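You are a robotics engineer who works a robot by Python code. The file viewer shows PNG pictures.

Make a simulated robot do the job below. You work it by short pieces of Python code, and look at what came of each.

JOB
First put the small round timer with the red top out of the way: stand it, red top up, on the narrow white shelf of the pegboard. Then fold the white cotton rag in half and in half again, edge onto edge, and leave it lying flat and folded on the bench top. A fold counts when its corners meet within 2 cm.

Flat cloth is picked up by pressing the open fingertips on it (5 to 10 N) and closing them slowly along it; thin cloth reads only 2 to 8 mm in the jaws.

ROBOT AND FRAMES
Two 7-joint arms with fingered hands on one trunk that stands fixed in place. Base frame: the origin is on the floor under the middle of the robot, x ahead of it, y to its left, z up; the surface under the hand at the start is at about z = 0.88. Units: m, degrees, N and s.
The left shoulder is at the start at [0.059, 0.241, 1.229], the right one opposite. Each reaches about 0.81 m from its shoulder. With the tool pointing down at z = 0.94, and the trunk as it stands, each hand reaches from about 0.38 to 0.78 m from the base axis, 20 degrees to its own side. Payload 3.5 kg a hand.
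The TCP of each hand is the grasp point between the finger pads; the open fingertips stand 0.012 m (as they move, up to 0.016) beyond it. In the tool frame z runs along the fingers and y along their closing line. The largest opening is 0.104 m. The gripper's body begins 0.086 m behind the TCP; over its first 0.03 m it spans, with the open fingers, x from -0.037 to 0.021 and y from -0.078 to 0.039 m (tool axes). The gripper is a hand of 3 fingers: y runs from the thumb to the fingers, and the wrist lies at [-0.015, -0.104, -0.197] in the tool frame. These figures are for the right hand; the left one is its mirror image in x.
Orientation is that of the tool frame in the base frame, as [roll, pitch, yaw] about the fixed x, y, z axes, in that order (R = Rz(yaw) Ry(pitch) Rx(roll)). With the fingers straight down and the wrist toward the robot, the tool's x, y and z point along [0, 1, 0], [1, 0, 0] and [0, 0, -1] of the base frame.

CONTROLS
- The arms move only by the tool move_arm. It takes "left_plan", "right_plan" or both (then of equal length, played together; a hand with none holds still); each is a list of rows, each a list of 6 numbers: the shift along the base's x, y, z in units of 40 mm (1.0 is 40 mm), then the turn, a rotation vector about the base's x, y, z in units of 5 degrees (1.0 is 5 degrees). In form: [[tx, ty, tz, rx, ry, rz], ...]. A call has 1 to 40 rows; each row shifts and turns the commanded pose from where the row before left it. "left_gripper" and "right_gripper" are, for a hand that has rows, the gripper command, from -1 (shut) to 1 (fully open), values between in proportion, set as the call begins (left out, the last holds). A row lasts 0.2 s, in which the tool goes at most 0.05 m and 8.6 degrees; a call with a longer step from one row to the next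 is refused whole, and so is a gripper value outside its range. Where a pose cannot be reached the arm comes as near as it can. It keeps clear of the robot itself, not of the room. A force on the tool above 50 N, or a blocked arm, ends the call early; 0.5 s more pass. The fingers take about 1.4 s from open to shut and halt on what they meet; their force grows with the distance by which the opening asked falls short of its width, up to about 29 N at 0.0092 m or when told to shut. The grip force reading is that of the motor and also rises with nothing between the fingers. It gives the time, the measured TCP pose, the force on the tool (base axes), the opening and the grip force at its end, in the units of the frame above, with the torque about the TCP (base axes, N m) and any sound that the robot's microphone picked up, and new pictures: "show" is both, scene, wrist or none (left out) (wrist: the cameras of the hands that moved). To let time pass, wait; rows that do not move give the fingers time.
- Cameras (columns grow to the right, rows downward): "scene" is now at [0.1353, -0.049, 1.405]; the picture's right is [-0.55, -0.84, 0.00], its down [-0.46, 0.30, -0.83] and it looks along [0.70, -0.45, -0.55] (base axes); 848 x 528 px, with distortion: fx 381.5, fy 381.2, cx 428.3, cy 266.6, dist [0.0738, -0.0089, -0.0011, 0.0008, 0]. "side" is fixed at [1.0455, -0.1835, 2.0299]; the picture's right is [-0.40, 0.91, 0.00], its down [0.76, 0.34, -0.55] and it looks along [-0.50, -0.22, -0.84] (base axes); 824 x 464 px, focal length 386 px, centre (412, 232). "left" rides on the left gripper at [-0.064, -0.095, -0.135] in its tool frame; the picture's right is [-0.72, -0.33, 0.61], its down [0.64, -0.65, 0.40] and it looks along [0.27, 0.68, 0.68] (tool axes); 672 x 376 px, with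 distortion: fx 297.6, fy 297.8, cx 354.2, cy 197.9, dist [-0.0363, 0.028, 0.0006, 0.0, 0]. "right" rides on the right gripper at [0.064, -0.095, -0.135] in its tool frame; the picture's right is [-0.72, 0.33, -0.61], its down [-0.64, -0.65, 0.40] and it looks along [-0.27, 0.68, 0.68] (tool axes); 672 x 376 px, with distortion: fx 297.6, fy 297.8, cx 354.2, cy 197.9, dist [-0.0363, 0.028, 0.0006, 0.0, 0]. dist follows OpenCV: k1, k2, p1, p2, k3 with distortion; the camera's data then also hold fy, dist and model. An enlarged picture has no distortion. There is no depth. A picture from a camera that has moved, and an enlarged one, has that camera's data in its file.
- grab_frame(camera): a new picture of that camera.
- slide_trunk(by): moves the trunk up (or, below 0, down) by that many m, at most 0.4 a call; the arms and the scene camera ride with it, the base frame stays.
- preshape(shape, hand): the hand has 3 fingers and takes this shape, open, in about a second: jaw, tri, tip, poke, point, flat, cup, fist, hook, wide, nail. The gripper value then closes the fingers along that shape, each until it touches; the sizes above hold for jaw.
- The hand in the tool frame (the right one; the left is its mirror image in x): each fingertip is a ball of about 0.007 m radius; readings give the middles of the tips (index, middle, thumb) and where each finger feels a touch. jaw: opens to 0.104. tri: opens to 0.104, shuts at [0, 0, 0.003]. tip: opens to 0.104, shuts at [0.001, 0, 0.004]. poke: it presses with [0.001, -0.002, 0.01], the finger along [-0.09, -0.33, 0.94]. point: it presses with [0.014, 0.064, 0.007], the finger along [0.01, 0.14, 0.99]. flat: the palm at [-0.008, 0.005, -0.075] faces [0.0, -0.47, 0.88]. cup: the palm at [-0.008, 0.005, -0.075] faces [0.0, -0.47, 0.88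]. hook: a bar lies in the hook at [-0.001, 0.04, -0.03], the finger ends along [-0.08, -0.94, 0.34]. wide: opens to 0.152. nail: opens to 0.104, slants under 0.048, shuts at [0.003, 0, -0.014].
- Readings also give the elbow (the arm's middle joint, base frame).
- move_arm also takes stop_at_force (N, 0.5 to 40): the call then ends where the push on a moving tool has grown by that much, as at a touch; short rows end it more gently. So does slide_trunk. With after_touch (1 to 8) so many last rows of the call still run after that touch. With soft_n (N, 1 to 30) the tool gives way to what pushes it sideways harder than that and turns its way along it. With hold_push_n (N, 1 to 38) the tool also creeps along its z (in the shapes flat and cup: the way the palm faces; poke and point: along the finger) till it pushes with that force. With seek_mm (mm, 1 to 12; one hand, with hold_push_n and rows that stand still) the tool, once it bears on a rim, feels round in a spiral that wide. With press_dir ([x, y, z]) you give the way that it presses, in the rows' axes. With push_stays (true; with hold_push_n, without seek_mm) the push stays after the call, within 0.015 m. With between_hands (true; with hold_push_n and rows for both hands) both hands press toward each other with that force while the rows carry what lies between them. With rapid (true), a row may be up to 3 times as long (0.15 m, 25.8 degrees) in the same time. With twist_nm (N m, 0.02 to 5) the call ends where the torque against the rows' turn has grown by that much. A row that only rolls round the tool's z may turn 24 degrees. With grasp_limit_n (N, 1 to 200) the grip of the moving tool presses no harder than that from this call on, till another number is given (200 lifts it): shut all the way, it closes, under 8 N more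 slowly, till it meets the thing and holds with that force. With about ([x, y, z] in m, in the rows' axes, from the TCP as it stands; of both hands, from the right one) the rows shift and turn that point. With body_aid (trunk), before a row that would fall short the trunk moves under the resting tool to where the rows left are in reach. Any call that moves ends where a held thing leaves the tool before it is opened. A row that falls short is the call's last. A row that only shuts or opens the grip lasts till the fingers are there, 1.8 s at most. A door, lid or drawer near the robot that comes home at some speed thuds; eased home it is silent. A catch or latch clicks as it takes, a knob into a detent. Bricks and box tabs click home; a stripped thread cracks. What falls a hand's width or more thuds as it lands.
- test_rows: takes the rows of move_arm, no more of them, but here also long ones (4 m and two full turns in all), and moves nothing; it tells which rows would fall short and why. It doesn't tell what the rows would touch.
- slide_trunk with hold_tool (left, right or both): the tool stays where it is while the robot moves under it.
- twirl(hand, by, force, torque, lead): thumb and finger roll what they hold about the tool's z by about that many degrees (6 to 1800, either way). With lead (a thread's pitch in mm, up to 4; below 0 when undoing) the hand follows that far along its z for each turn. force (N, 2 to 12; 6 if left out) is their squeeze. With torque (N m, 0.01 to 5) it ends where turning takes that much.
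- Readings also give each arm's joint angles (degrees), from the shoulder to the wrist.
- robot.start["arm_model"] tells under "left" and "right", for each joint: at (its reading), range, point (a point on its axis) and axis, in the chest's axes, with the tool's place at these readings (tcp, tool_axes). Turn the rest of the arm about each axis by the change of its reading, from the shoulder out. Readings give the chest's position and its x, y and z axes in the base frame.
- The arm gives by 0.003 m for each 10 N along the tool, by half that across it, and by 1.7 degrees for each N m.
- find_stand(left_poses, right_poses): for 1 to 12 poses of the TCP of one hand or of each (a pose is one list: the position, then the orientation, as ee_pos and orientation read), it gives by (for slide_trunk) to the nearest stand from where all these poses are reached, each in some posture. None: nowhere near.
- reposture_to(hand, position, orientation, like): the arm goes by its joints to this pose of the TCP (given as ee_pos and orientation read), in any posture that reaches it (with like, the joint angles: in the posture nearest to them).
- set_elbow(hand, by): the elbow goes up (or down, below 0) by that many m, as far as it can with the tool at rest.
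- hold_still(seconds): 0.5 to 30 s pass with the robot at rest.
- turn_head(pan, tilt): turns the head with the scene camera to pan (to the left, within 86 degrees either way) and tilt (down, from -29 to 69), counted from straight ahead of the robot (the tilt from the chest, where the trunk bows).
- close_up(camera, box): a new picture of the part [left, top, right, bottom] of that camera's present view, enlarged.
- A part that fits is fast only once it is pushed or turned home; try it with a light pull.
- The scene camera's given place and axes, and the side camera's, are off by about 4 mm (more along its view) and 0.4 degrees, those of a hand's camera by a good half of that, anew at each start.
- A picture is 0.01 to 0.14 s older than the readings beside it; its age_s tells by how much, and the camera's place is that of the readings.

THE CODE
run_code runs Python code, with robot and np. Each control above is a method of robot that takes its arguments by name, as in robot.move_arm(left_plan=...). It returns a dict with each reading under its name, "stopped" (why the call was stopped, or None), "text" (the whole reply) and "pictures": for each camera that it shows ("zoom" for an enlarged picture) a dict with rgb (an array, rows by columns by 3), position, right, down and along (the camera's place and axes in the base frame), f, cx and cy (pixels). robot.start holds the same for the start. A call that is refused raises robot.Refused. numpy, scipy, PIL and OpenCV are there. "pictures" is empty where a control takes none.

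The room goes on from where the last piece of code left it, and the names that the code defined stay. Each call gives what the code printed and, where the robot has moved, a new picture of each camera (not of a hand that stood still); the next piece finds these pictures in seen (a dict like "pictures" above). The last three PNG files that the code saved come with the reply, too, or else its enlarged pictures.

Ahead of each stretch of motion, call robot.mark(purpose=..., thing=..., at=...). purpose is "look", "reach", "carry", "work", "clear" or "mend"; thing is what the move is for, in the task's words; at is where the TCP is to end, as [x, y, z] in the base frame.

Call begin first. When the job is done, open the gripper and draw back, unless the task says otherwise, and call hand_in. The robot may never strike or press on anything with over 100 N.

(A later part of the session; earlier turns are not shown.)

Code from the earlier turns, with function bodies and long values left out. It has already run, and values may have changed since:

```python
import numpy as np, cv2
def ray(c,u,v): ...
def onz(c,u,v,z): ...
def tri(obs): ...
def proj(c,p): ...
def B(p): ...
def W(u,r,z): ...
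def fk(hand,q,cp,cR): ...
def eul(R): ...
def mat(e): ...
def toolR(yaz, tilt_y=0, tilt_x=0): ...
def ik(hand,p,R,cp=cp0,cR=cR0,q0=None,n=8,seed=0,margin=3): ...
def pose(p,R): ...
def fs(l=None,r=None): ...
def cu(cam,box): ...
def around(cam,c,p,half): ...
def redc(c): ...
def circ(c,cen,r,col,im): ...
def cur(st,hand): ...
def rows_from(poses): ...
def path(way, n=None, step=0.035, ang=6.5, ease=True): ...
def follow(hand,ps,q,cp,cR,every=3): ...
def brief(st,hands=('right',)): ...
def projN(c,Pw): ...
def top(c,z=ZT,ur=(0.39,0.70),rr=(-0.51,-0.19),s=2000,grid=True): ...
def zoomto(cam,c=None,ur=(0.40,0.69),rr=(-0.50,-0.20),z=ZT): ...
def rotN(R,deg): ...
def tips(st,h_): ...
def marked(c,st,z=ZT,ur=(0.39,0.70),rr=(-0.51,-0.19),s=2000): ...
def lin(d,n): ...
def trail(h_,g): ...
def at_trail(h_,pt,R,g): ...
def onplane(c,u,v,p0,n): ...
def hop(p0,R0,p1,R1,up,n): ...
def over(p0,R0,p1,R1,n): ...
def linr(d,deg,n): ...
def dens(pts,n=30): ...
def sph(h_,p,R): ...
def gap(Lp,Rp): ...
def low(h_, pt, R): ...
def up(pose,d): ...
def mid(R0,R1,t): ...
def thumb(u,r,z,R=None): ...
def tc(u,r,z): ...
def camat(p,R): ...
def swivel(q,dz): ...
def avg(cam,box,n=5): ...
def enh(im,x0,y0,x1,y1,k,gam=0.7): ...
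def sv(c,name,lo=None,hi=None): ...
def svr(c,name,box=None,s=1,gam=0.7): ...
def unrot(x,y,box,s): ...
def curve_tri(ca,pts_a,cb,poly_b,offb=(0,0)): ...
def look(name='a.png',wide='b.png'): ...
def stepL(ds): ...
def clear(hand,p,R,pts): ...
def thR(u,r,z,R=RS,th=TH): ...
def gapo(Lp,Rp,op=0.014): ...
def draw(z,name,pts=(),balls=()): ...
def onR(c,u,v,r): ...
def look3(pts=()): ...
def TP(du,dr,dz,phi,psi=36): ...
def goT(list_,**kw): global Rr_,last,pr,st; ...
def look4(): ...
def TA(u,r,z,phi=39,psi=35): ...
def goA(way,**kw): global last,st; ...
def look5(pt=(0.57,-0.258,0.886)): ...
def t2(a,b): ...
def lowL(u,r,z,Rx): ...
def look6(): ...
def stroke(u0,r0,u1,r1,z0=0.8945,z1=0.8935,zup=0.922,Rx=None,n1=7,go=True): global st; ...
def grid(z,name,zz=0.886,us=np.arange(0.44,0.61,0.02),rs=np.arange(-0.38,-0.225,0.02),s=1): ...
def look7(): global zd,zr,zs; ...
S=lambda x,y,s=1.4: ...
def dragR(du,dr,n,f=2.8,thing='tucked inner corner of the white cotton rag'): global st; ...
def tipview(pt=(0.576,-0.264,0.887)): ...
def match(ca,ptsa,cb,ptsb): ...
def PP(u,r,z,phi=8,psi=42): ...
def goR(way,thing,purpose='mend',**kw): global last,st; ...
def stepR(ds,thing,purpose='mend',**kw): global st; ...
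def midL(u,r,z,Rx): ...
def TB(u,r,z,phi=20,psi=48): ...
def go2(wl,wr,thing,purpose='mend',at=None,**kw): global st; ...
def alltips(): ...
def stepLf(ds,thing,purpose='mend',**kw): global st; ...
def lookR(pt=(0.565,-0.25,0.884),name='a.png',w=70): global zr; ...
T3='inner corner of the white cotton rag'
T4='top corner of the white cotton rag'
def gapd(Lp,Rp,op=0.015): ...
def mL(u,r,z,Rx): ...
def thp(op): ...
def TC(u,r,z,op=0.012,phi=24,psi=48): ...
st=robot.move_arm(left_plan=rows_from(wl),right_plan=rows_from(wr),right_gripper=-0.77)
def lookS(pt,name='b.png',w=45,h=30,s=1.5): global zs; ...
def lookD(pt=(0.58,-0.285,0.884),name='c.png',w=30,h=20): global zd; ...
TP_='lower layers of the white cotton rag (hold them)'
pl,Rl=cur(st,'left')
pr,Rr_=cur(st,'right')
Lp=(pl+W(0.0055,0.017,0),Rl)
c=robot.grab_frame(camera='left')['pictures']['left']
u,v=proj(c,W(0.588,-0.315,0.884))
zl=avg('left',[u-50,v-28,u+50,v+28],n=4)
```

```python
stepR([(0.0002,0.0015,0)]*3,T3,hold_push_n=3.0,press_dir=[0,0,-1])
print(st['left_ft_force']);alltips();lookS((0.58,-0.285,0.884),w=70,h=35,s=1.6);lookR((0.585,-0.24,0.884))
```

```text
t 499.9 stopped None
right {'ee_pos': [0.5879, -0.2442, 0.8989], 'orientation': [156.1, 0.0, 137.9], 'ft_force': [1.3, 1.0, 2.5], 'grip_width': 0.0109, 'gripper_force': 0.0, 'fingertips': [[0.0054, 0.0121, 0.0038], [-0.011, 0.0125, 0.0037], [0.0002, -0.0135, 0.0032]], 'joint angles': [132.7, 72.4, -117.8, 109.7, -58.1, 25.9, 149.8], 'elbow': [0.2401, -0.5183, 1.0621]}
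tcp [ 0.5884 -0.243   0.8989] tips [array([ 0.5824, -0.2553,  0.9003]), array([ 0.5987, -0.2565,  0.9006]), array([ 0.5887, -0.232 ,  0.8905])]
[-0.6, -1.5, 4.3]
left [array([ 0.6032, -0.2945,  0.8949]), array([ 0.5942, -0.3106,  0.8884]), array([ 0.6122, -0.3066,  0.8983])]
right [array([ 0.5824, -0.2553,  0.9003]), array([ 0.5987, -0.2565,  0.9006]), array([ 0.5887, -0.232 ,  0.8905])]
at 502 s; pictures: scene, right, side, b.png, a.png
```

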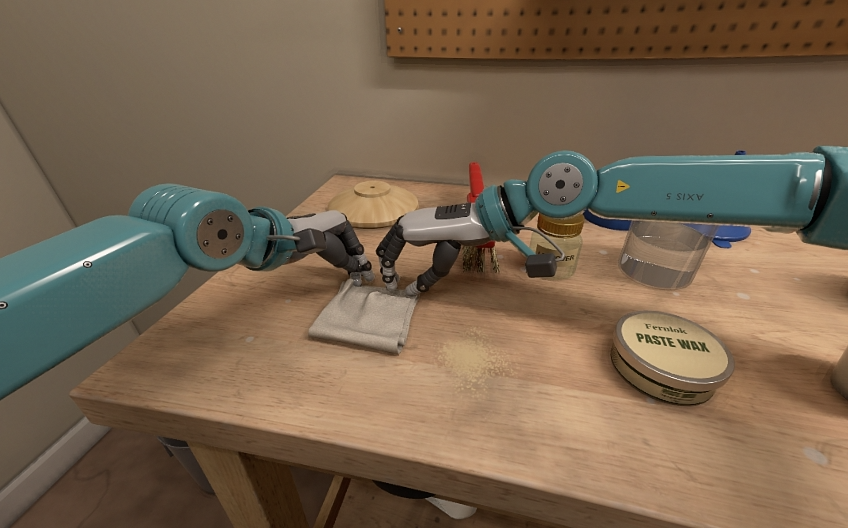

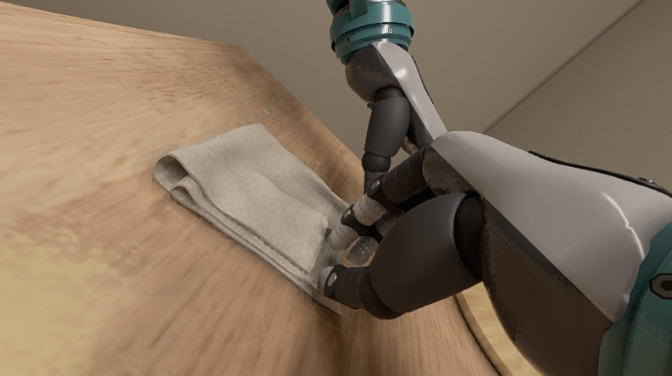

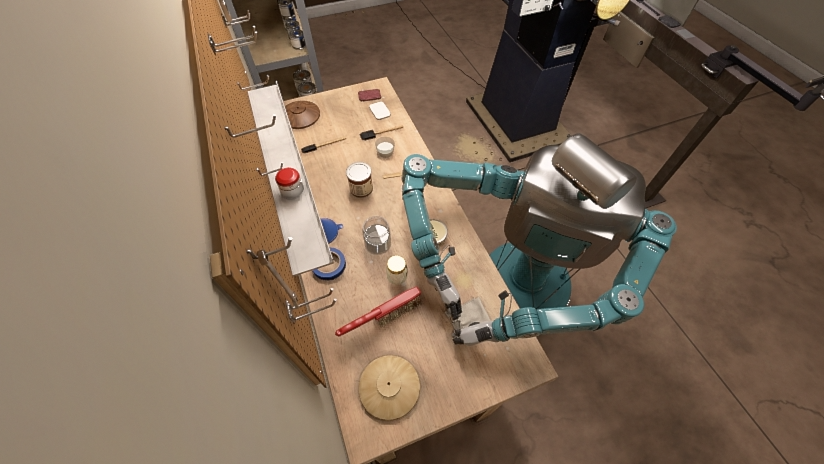

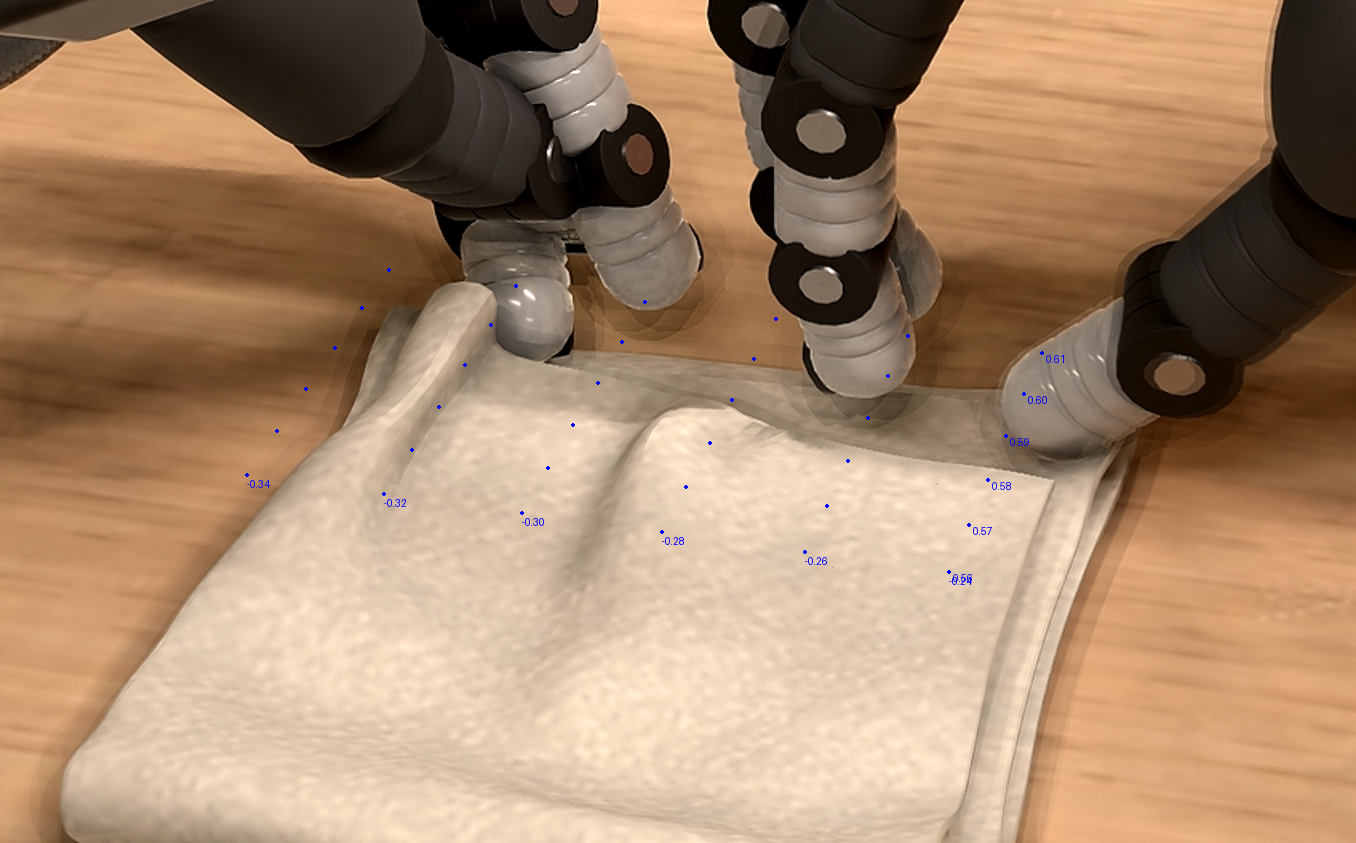

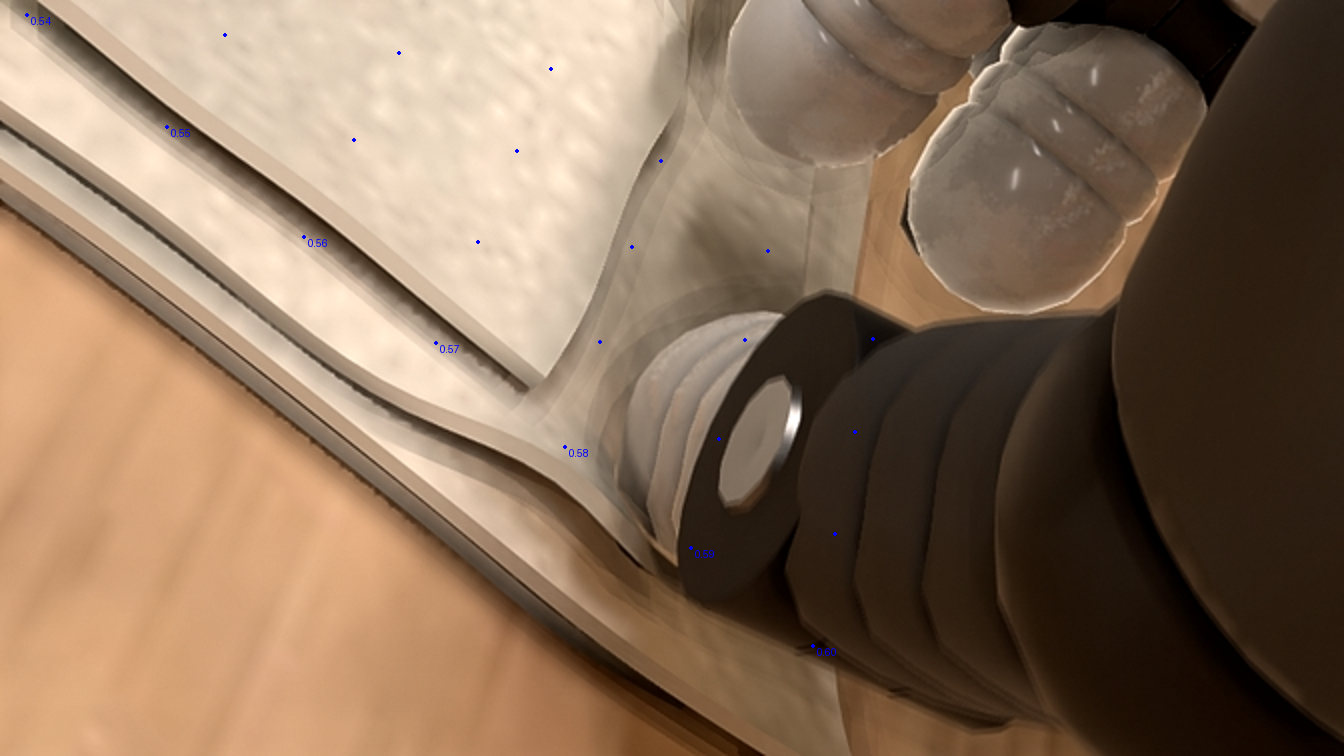

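```python
stepR([(0,0,0.005),(0,0,0.004),(-0.006,-0.002,0.001),(-0.009,-0.002,0),(-0.005,-0.001,-0.002),(0,0,-0.003),(0,0,-0.002)],T4)
stepR([(0,0,0)]*5,T4,hold_push_n=4.5,press_dir=[0,0,-1],push_stays=True)
alltips();print(gapd(cur(st,'left'),cur(st,'right'),0.009));lookS((0.58,-0.275,0.884),w=70,h=35,s=1.6);lookR((0.585,-0.23,0.884))
```

```text
t 504.1 stopped None
right {'ee_pos': [0.5769, -0.2265, 0.9021], 'orientation': [156.0, 0.1, 137.9], 'ft_force': [-0.2, 0.5, 0.1], 'grip_width': 0.0122, 'gripper_force': 0.1, 'fingertips': [[0.0054, 0.0121, 0.0038], [-0.011, 0.0125, 0.0037], [0.0002, -0.0135, 0.0032]], 'joint angles': [135.4, 72.1, -120.2, 113.9, -64.9, 23.8, 158.2], 'elbow': [0.2363, -0.5177, 1.07]}
tcp [ 0.5681 -0.2478  0.9021] tips [array([ 0.5621, -0.2601,  0.9035]), array([ 0.5784, -0.2612,  0.9038]), array([ 0.5685, -0.2367,  0.8937])]
t 505.3 stopped None
right {'ee_pos': [0.5776, -0.2272, 0.8993], 'orientation': [156.1, 0.1, 138.0], 'ft_force': [-0.7, -1.7, 3.9], 'mean force': [-0.15, -0.8, 2.54], 'grip_width': 0.0119, 'gripper_force': 0.1, 'fingertips': [[0.0054, 0.0121, 0.0038], [-0.011, 0.0125, 0.0037], [-0.0002, -0.0117, 0.0026]], 'joint angles': [134.9, 72.1, -120.2, 113.9, -65.0, 23.4, 158.0], 'elbow': [0.2382, -0.5191, 1.0672]}
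tcp [ 0.5691 -0.2478  0.8993] tips [array([ 0.563 , -0.2601,  0.9007]), array([ 0.5794, -0.2613,  0.901 ]), array([ 0.5698, -0.2382,  0.8922])]
left [array([ 0.6033, -0.2945,  0.8949]), array([ 0.5942, -0.3106,  0.8884]), array([ 0.6122, -0.3066,  0.8982])]
right [array([ 0.563 , -0.2601,  0.9007]), array([ 0.5794, -0.2613,  0.901 ]), array([ 0.5698, -0.2382,  0.8922])]
(0.021, (13, 7))
at 508 s; pictures: scene, right, side, b.png, a.png
```

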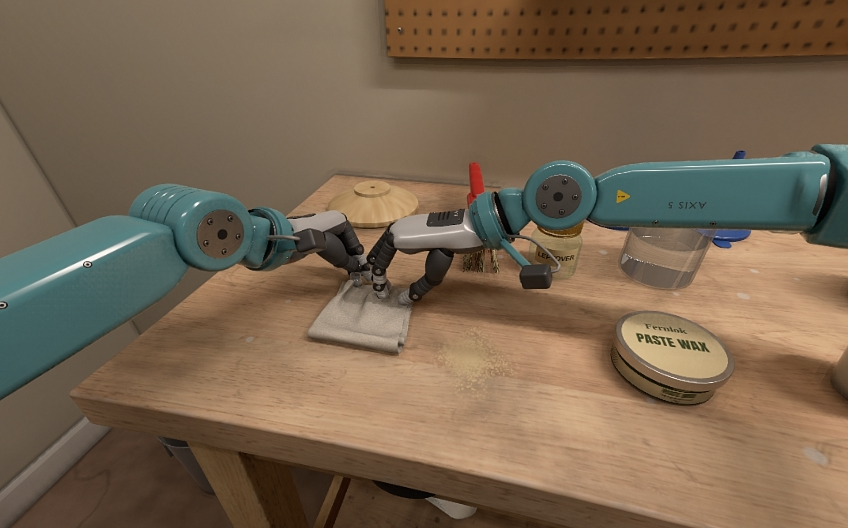

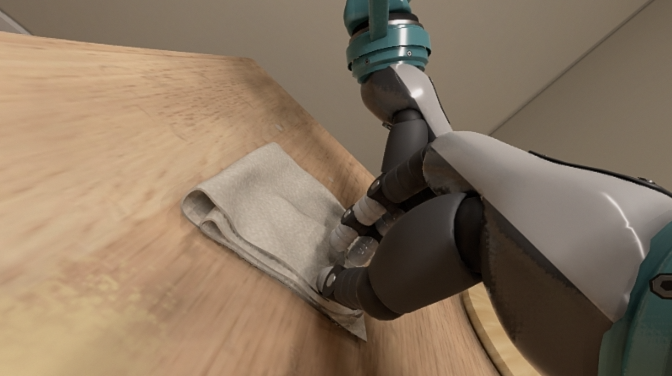

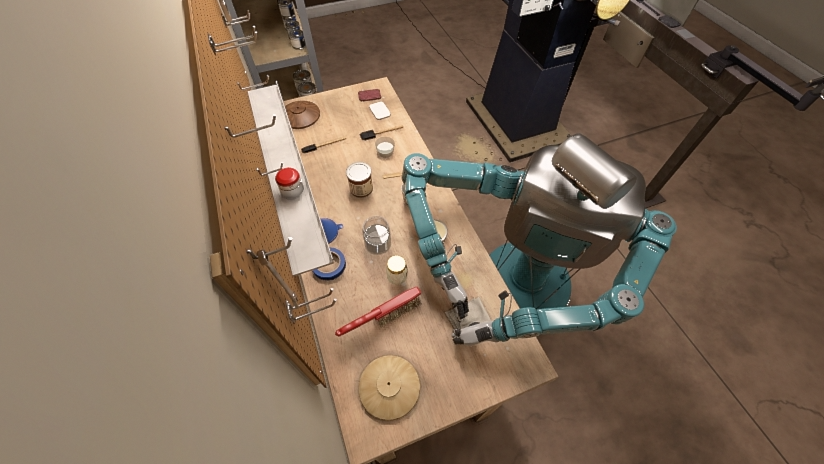

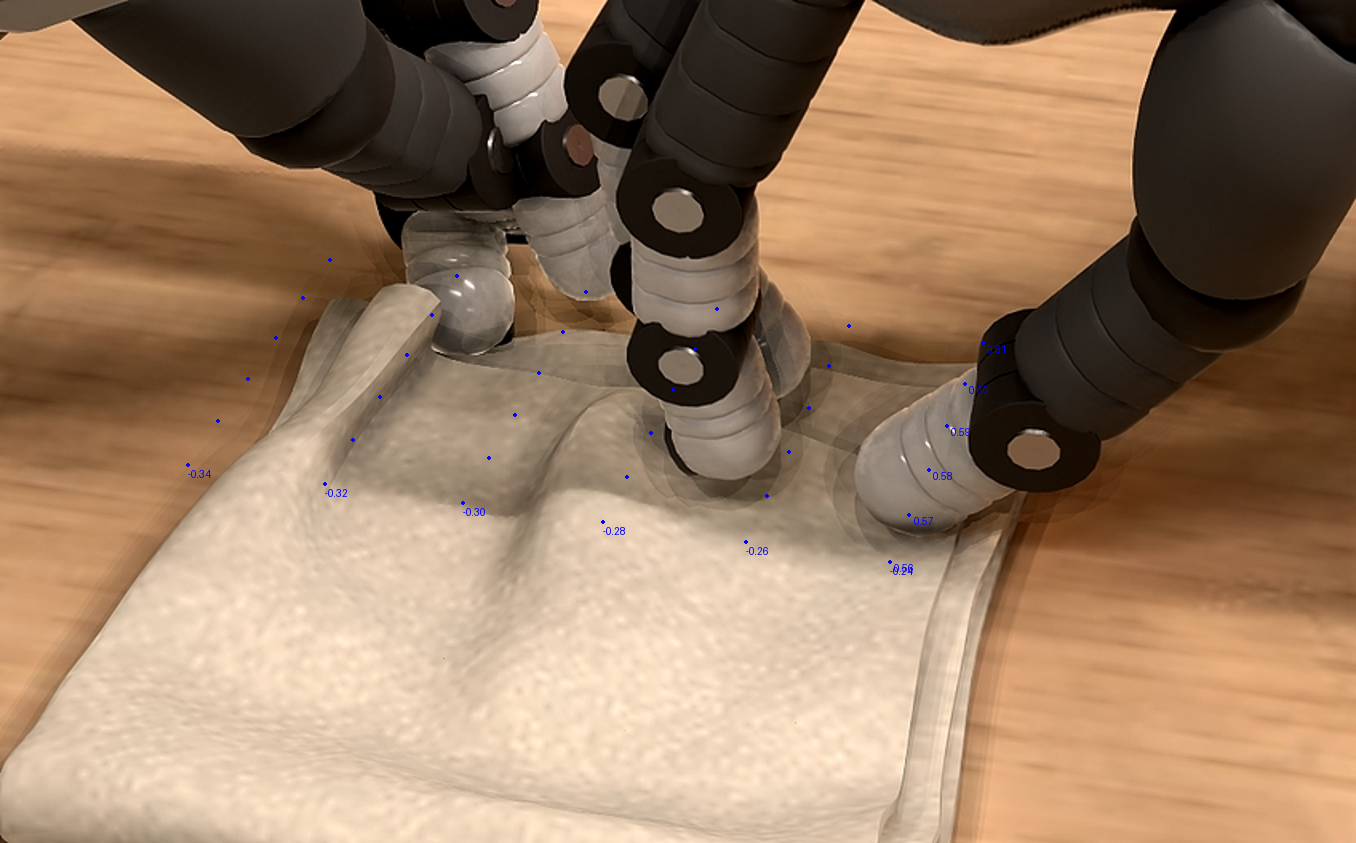

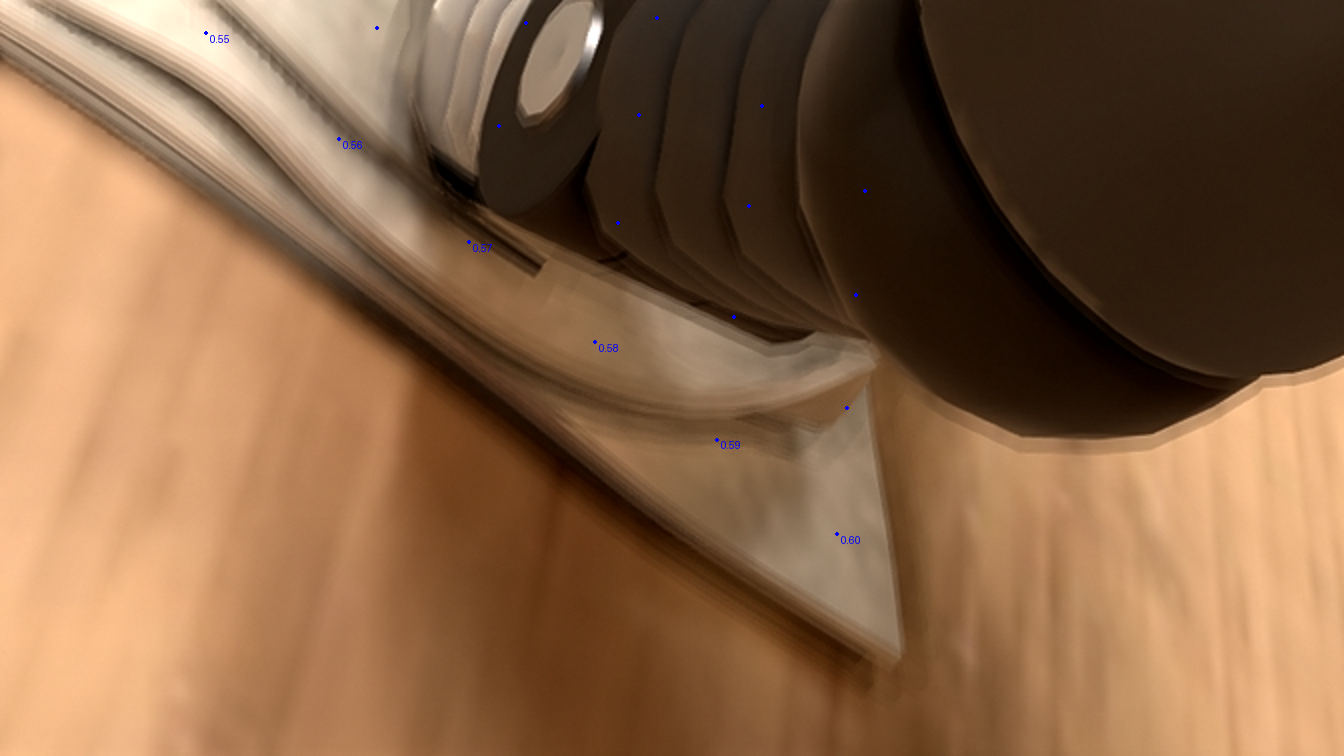

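```python
TL='rolled left edge of the white cotton rag (smooth it)'
pl,Rl=cur(st,'left');print(gapd((pl+W(-0.015,0.005,0.005),Rl),cur(st,'right'),0.009))
stepLf([(0.001,0.001,0.005),(0,0.003,0.005),(-0.006,0.002,0.003),(-0.007,0,0),(-0.003,0,-0.003),(0,0,-0.003),(0,0,-0.002)],TL)
stepLf([(0,0,0)]*2+[(0.0002,-0.003,0)]*6,TL,hold_push_n=2,press_dir=[0,0,-1])
print(st['right_ft_force']);lookS((0.58,-0.295,0.884),w=60,h=35,s=1.6)
c=robot.grab_frame(camera='left')['pictures']['left'];u,v=proj(c,W(0.578,-0.32,0.884))
zl=avg('left',[u-60,v-34,u+60,v+34],n=4);grid(zl,'a.png',zz=0.8825,us=np.arange(0.56,0.615,0.01),rs=np.arange(-0.34,-0.265,0.02),s=2)
```

```text
(0.0143, (0, 7))
t 509.7 stopped None
left {'ee_pos': [0.6258, -0.205, 0.8982], 'orientation': [166.0, 25.2, 46.3], 'ft_force': [1.1, 0.3, -0.1], 'grip_width': 0.0, 'gripper_force': 8.0, 'fingertips': [[-0.0071, 0.0011, 0.0037], [0.0104, -0.0071, 0.0006], [0.0023, 0.012, -0.0019]], 'joint angles': [106.7, -3.0, -85.1, 61.1, 84.9, -38.6, 33.3], 'elbow': [0.4264, 0.195, 1.0236]}
left [array([ 0.5896, -0.2898,  0.8982]), array([ 0.5805, -0.3058,  0.8917]), array([ 0.5986, -0.3019,  0.9015])]
right [array([ 0.5613, -0.2616,  0.9019]), array([ 0.5777, -0.2627,  0.9022]), array([ 0.5683, -0.238 ,  0.8929])]
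t 511.7 stopped None
left {'ee_pos': [0.6376, -0.1917, 0.897], 'orientation': [166.1, 25.2, 46.4], 'ft_force': [-1.9, -0.9, 2.9], 'grip_width': 0.0, 'gripper_force': 7.9, 'fingertips': [[-0.0071, 0.0011, 0.0037], [0.0104, -0.0071, 0.0006], [0.0023, 0.012, -0.0019]], 'joint angles': [105.7, -2.5, -83.3, 58.4, 87.3, -39.6, 28.0], 'elbow': [0.4272, 0.1984, 1.0209]}
left [array([ 0.5886, -0.3075,  0.897 ]), array([ 0.5795, -0.3236,  0.8905]), array([ 0.5975, -0.3197,  0.9003])]
right [array([ 0.5613, -0.2615,  0.9016]), array([ 0.5776, -0.2626,  0.9019]), array([ 0.5682, -0.238 ,  0.8926])]
[0.0, 0.3, 5.2]
at 514 s; pictures: scene, left, side, b.png, a.png
```

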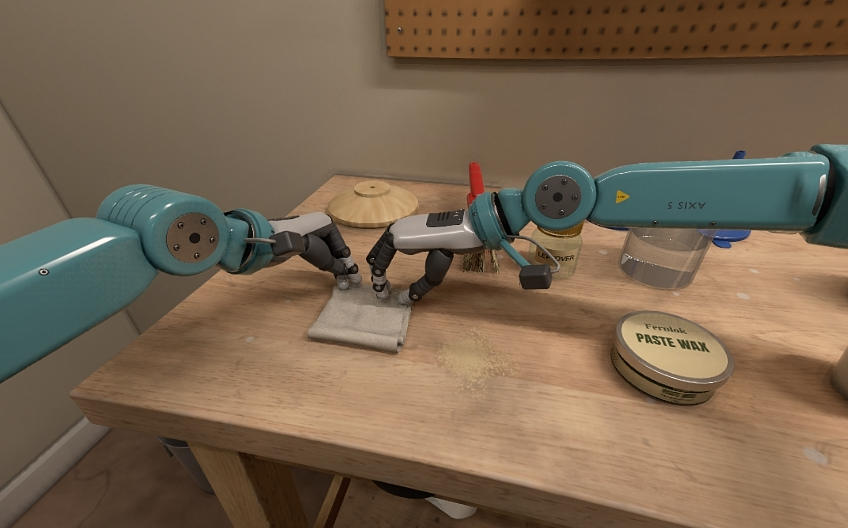

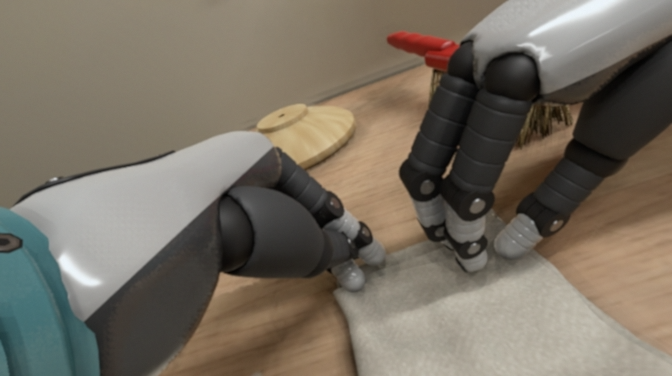

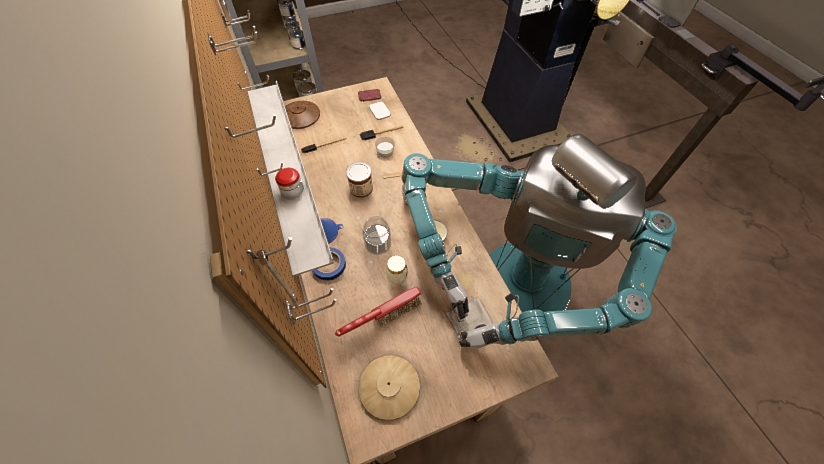

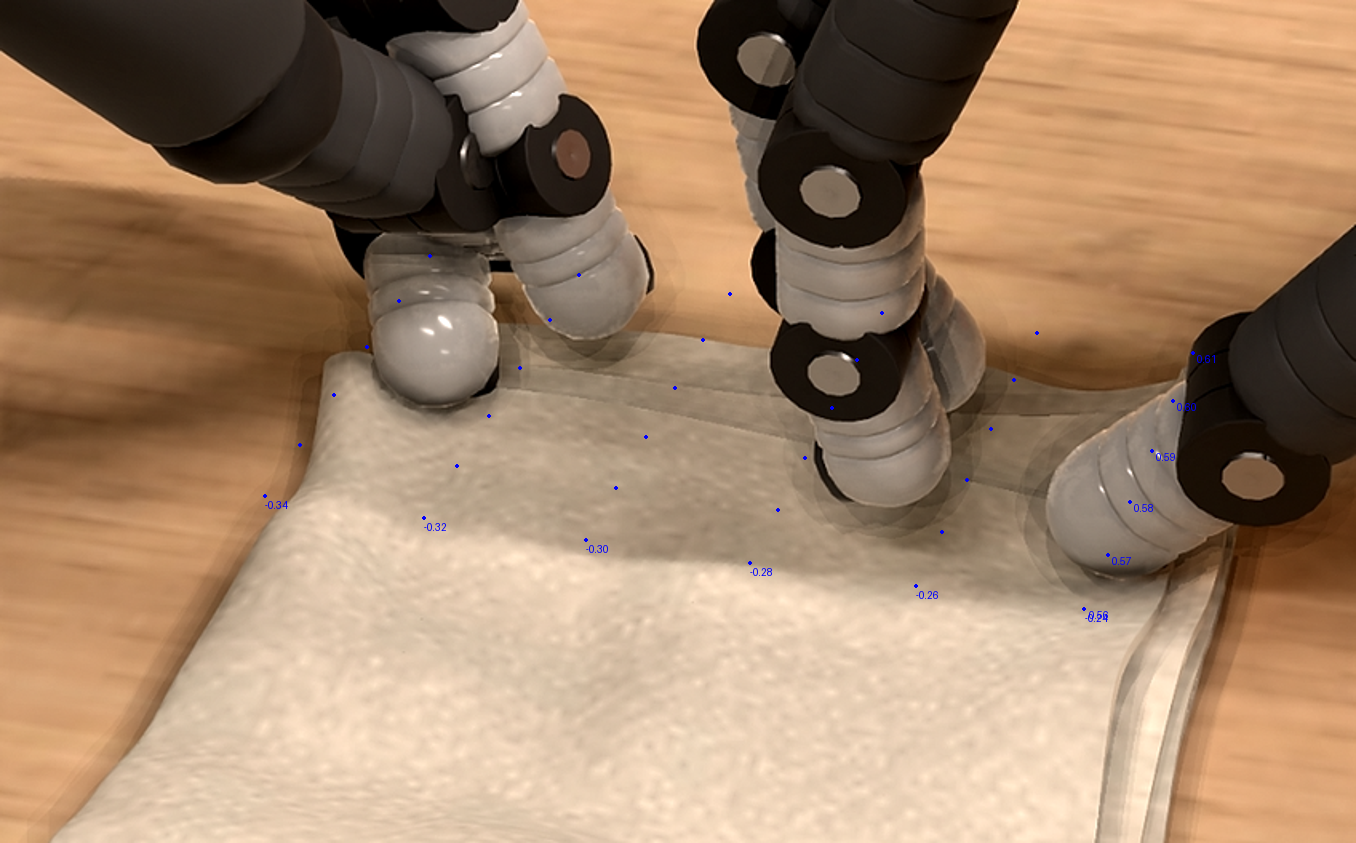

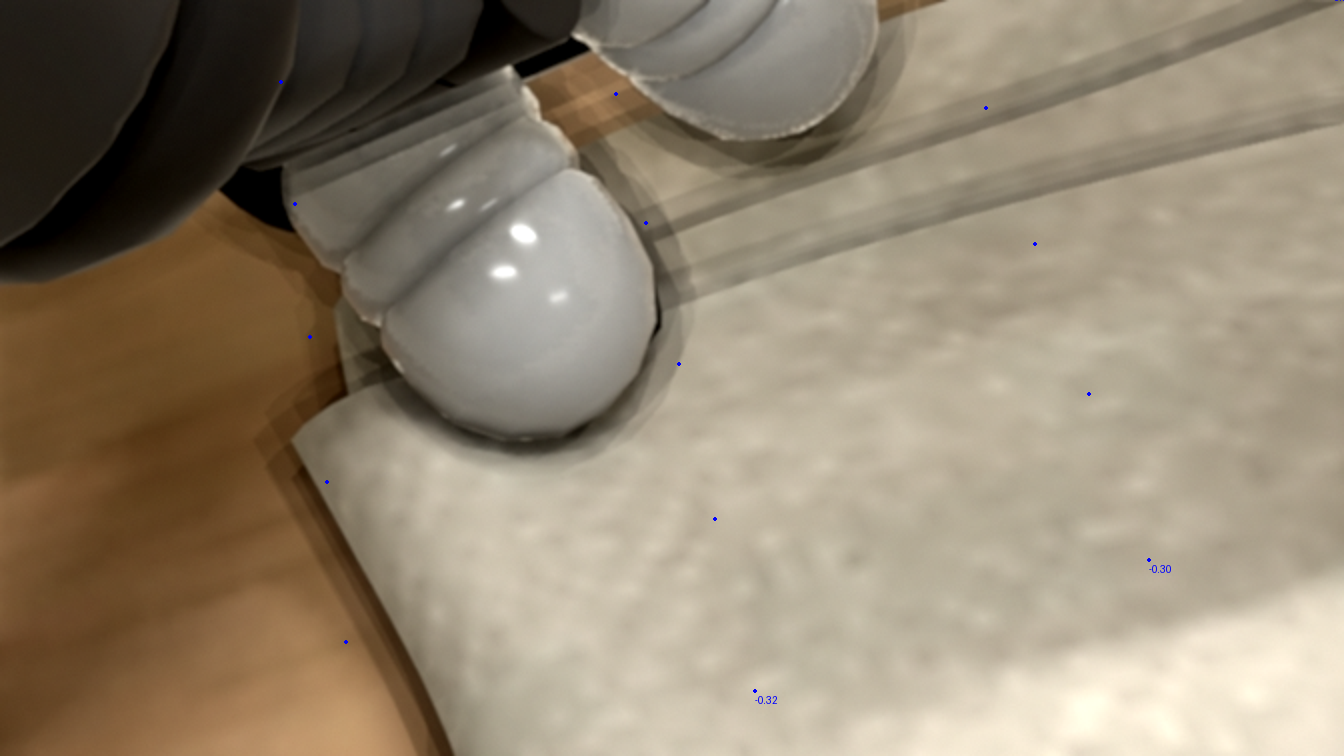

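```python
stepLf([(0,-0.003,0)]*3+[(0,0,0)]*4,TL,hold_push_n=4,press_dir=[0,0,-1])
stepLf([(0,0,0.005),(-0.001,0,0.008),(-0.006,-0.002,0.008),(-0.012,-0.003,0.005)],TL)
print(st['right_ft_force']);lookS((0.56,-0.285,0.884),w=70,h=45,s=1.6)
c=robot.grab_frame(camera='left')['pictures']['left'];u,v=proj(c,W(0.578,-0.32,0.884))
zl=avg('left',[u-60,v-34,u+60,v+34],n=4);grid(zl,'a.png',zz=0.8825,us=np.arange(0.56,0.615,0.01),rs=np.arange(-0.34,-0.265,0.02),s=2)
lookD((0.58,-0.285,0.884),w=34,h=22)
```

```text
t 516.0 stopped None
left {'ee_pos': [0.6444, -0.1863, 0.8953], 'orientation': [166.0, 25.1, 46.4], 'ft_force': [0.0, -0.9, 3.4], 'mean force': [-0.59, -0.99, 2.96], 'grip_width': 0.0, 'gripper_force': 7.7, 'fingertips': [[-0.0071, 0.0011, 0.0037], [0.0104, -0.0071, 0.0006], [0.0023, 0.012, -0.0019]], 'joint angles': [105.2, -2.0, -82.5, 57.6, 88.2, -39.8, 25.7], 'elbow': [0.4321, 0.2014, 1.0174]}
left [array([ 0.5895, -0.3161,  0.8953]), array([ 0.5804, -0.3322,  0.8888]), array([ 0.5985, -0.3283,  0.8986])]
right [array([ 0.5613, -0.2617,  0.9017]), array([ 0.5776, -0.2628,  0.902 ]), array([ 0.5682, -0.2381,  0.8927])]
t 517.4 stopped None
left {'ee_pos': [0.6361, -0.1663, 0.9196], 'orientation': [165.8, 25.1, 46.5], 'ft_force': [0.2, -0.1, 0.4], 'grip_width': 0.0, 'gripper_force': 7.8, 'fingertips': [[-0.0073, 0.0023, 0.0036], [0.0095, -0.0071, -0.0014], [0.0027, 0.0113, -0.0024]], 'joint angles': [108.4, 3.1, -83.8, 65.3, 88.5, -40.7, 30.4], 'elbow': [0.431, 0.228, 1.0335]}
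left [array([ 0.5707, -0.3244,  0.92  ]), array([ 0.5599, -0.3404,  0.9152]), array([ 0.5776, -0.3371,  0.9231])]
right [array([ 0.5615, -0.2614,  0.9019]), array([ 0.5778, -0.2625,  0.9022]), array([ 0.5675, -0.2368,  0.8921])]
[0.0, 0.1, 4.7]
at 521 s; pictures: scene, left, side, b.png, a.png, c.png
```

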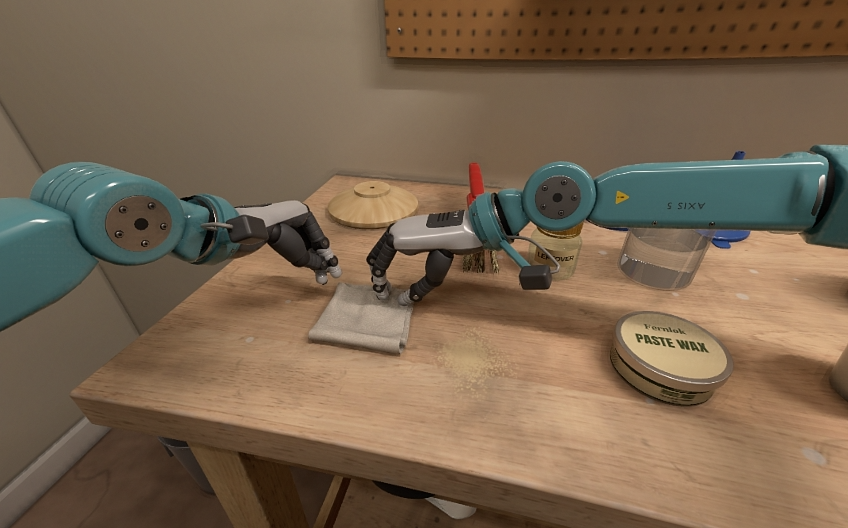

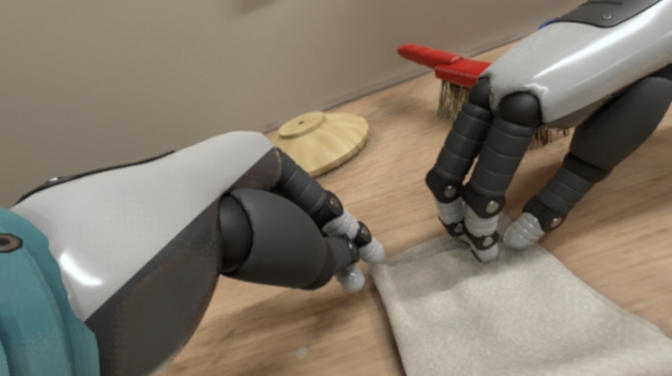

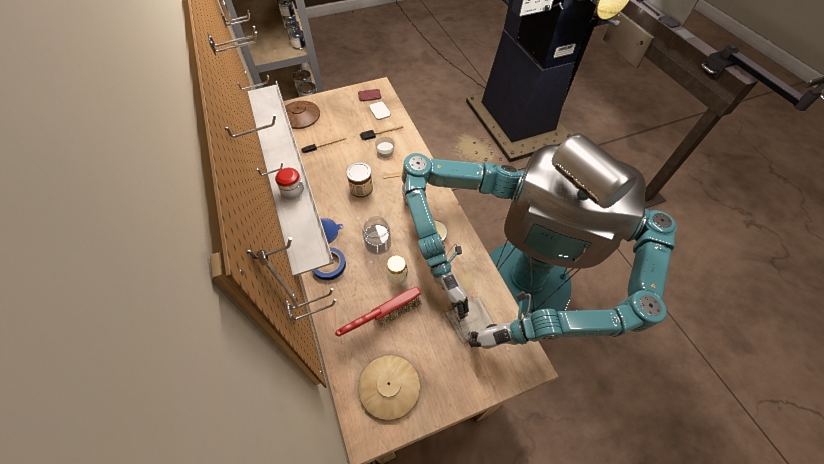

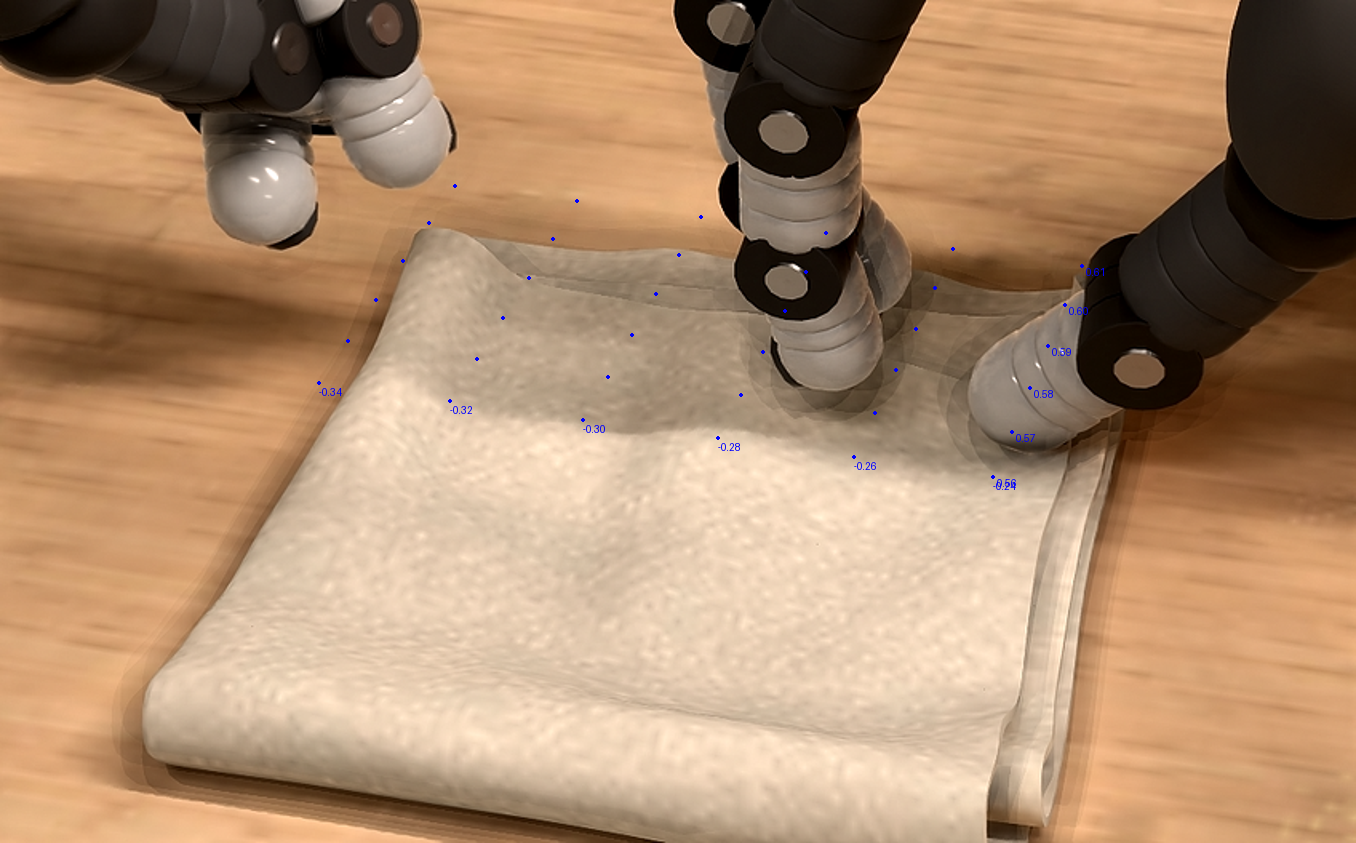

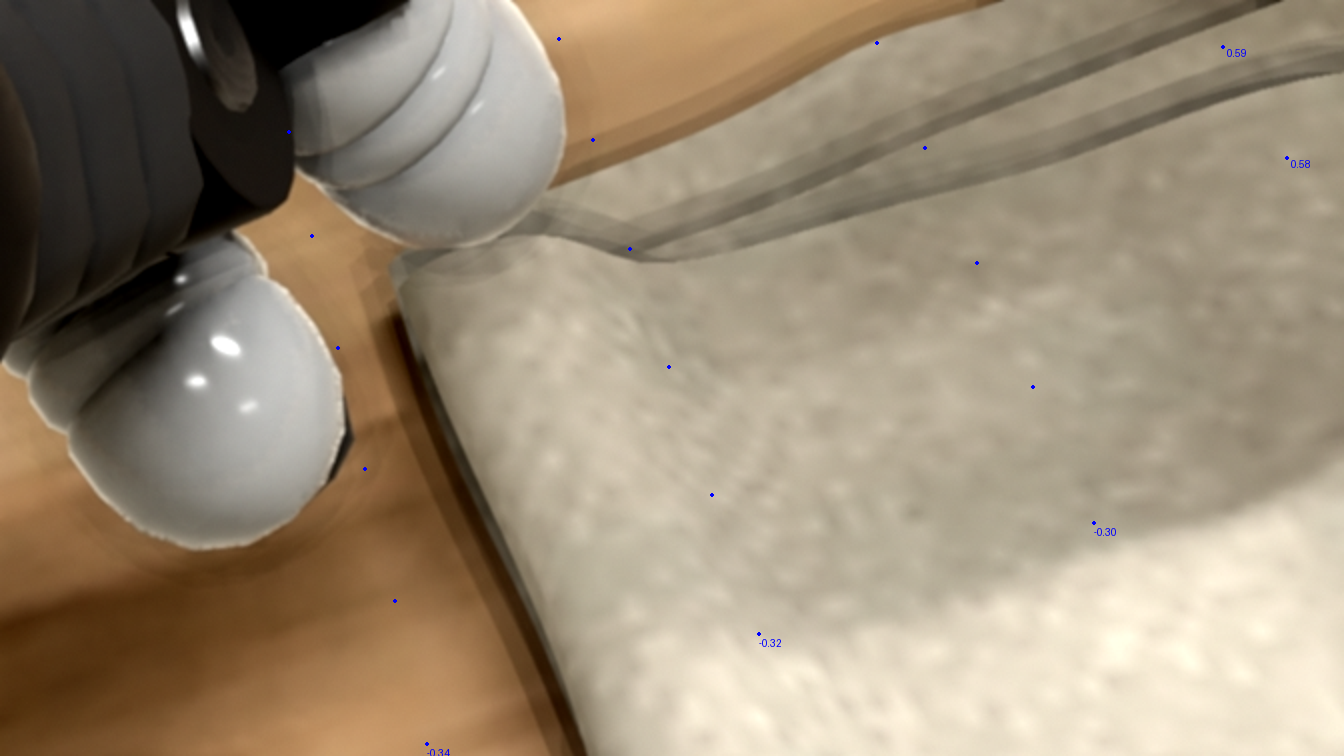

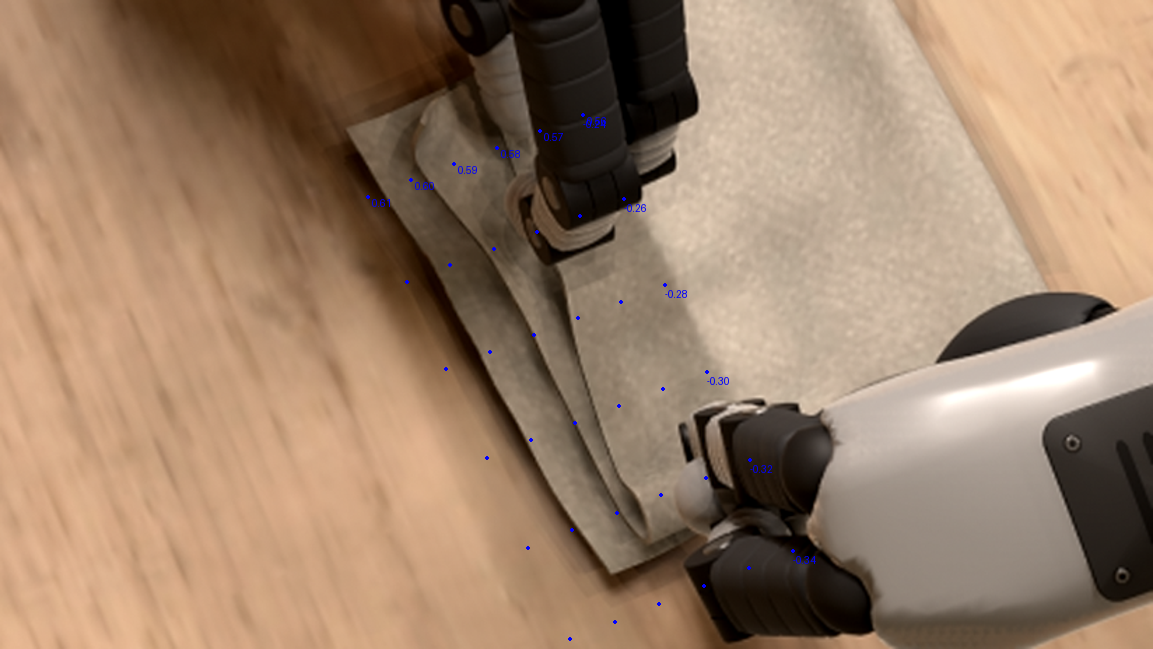

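```python
c=robot.grab_frame(camera='scene')['pictures']['scene'];u,v=proj(c,W(0.51,-0.23,0.884))
zs=avg('scene',[u-32,v-28,u+32,v+28],n=4);grid(zs,'b.png',zz=0.8825,us=np.arange(0.47,0.56,0.01),rs=[-0.24,-0.23,-0.22,-0.21],s=1.4)
c=robot.grab_frame(camera='right')['pictures']['right'];u,v=proj(c,W(0.52,-0.225,0.884))
zr=avg('right',[u-100,v-56,u+100,v+56],n=3);grid(zr,'a.png',zz=0.8825,us=np.arange(0.47,0.57,0.01),rs=[-0.24,-0.23,-0.22,-0.21],s=2)
c=robot.grab_frame(camera='side')['pictures']['side'];u,v=proj(c,W(0.505,-0.23,0.884))
zd=avg('side',[u-18,v-12,u+18,v+12],n=8);grid(zd,'c.png',zz=0.8825,us=np.arange(0.47,0.56,0.01),rs=[-0.24,-0.23,-0.22,-0.21],s=1.4)
```

```text
at 526 s; pictures: b.png, a.png, c.png
```

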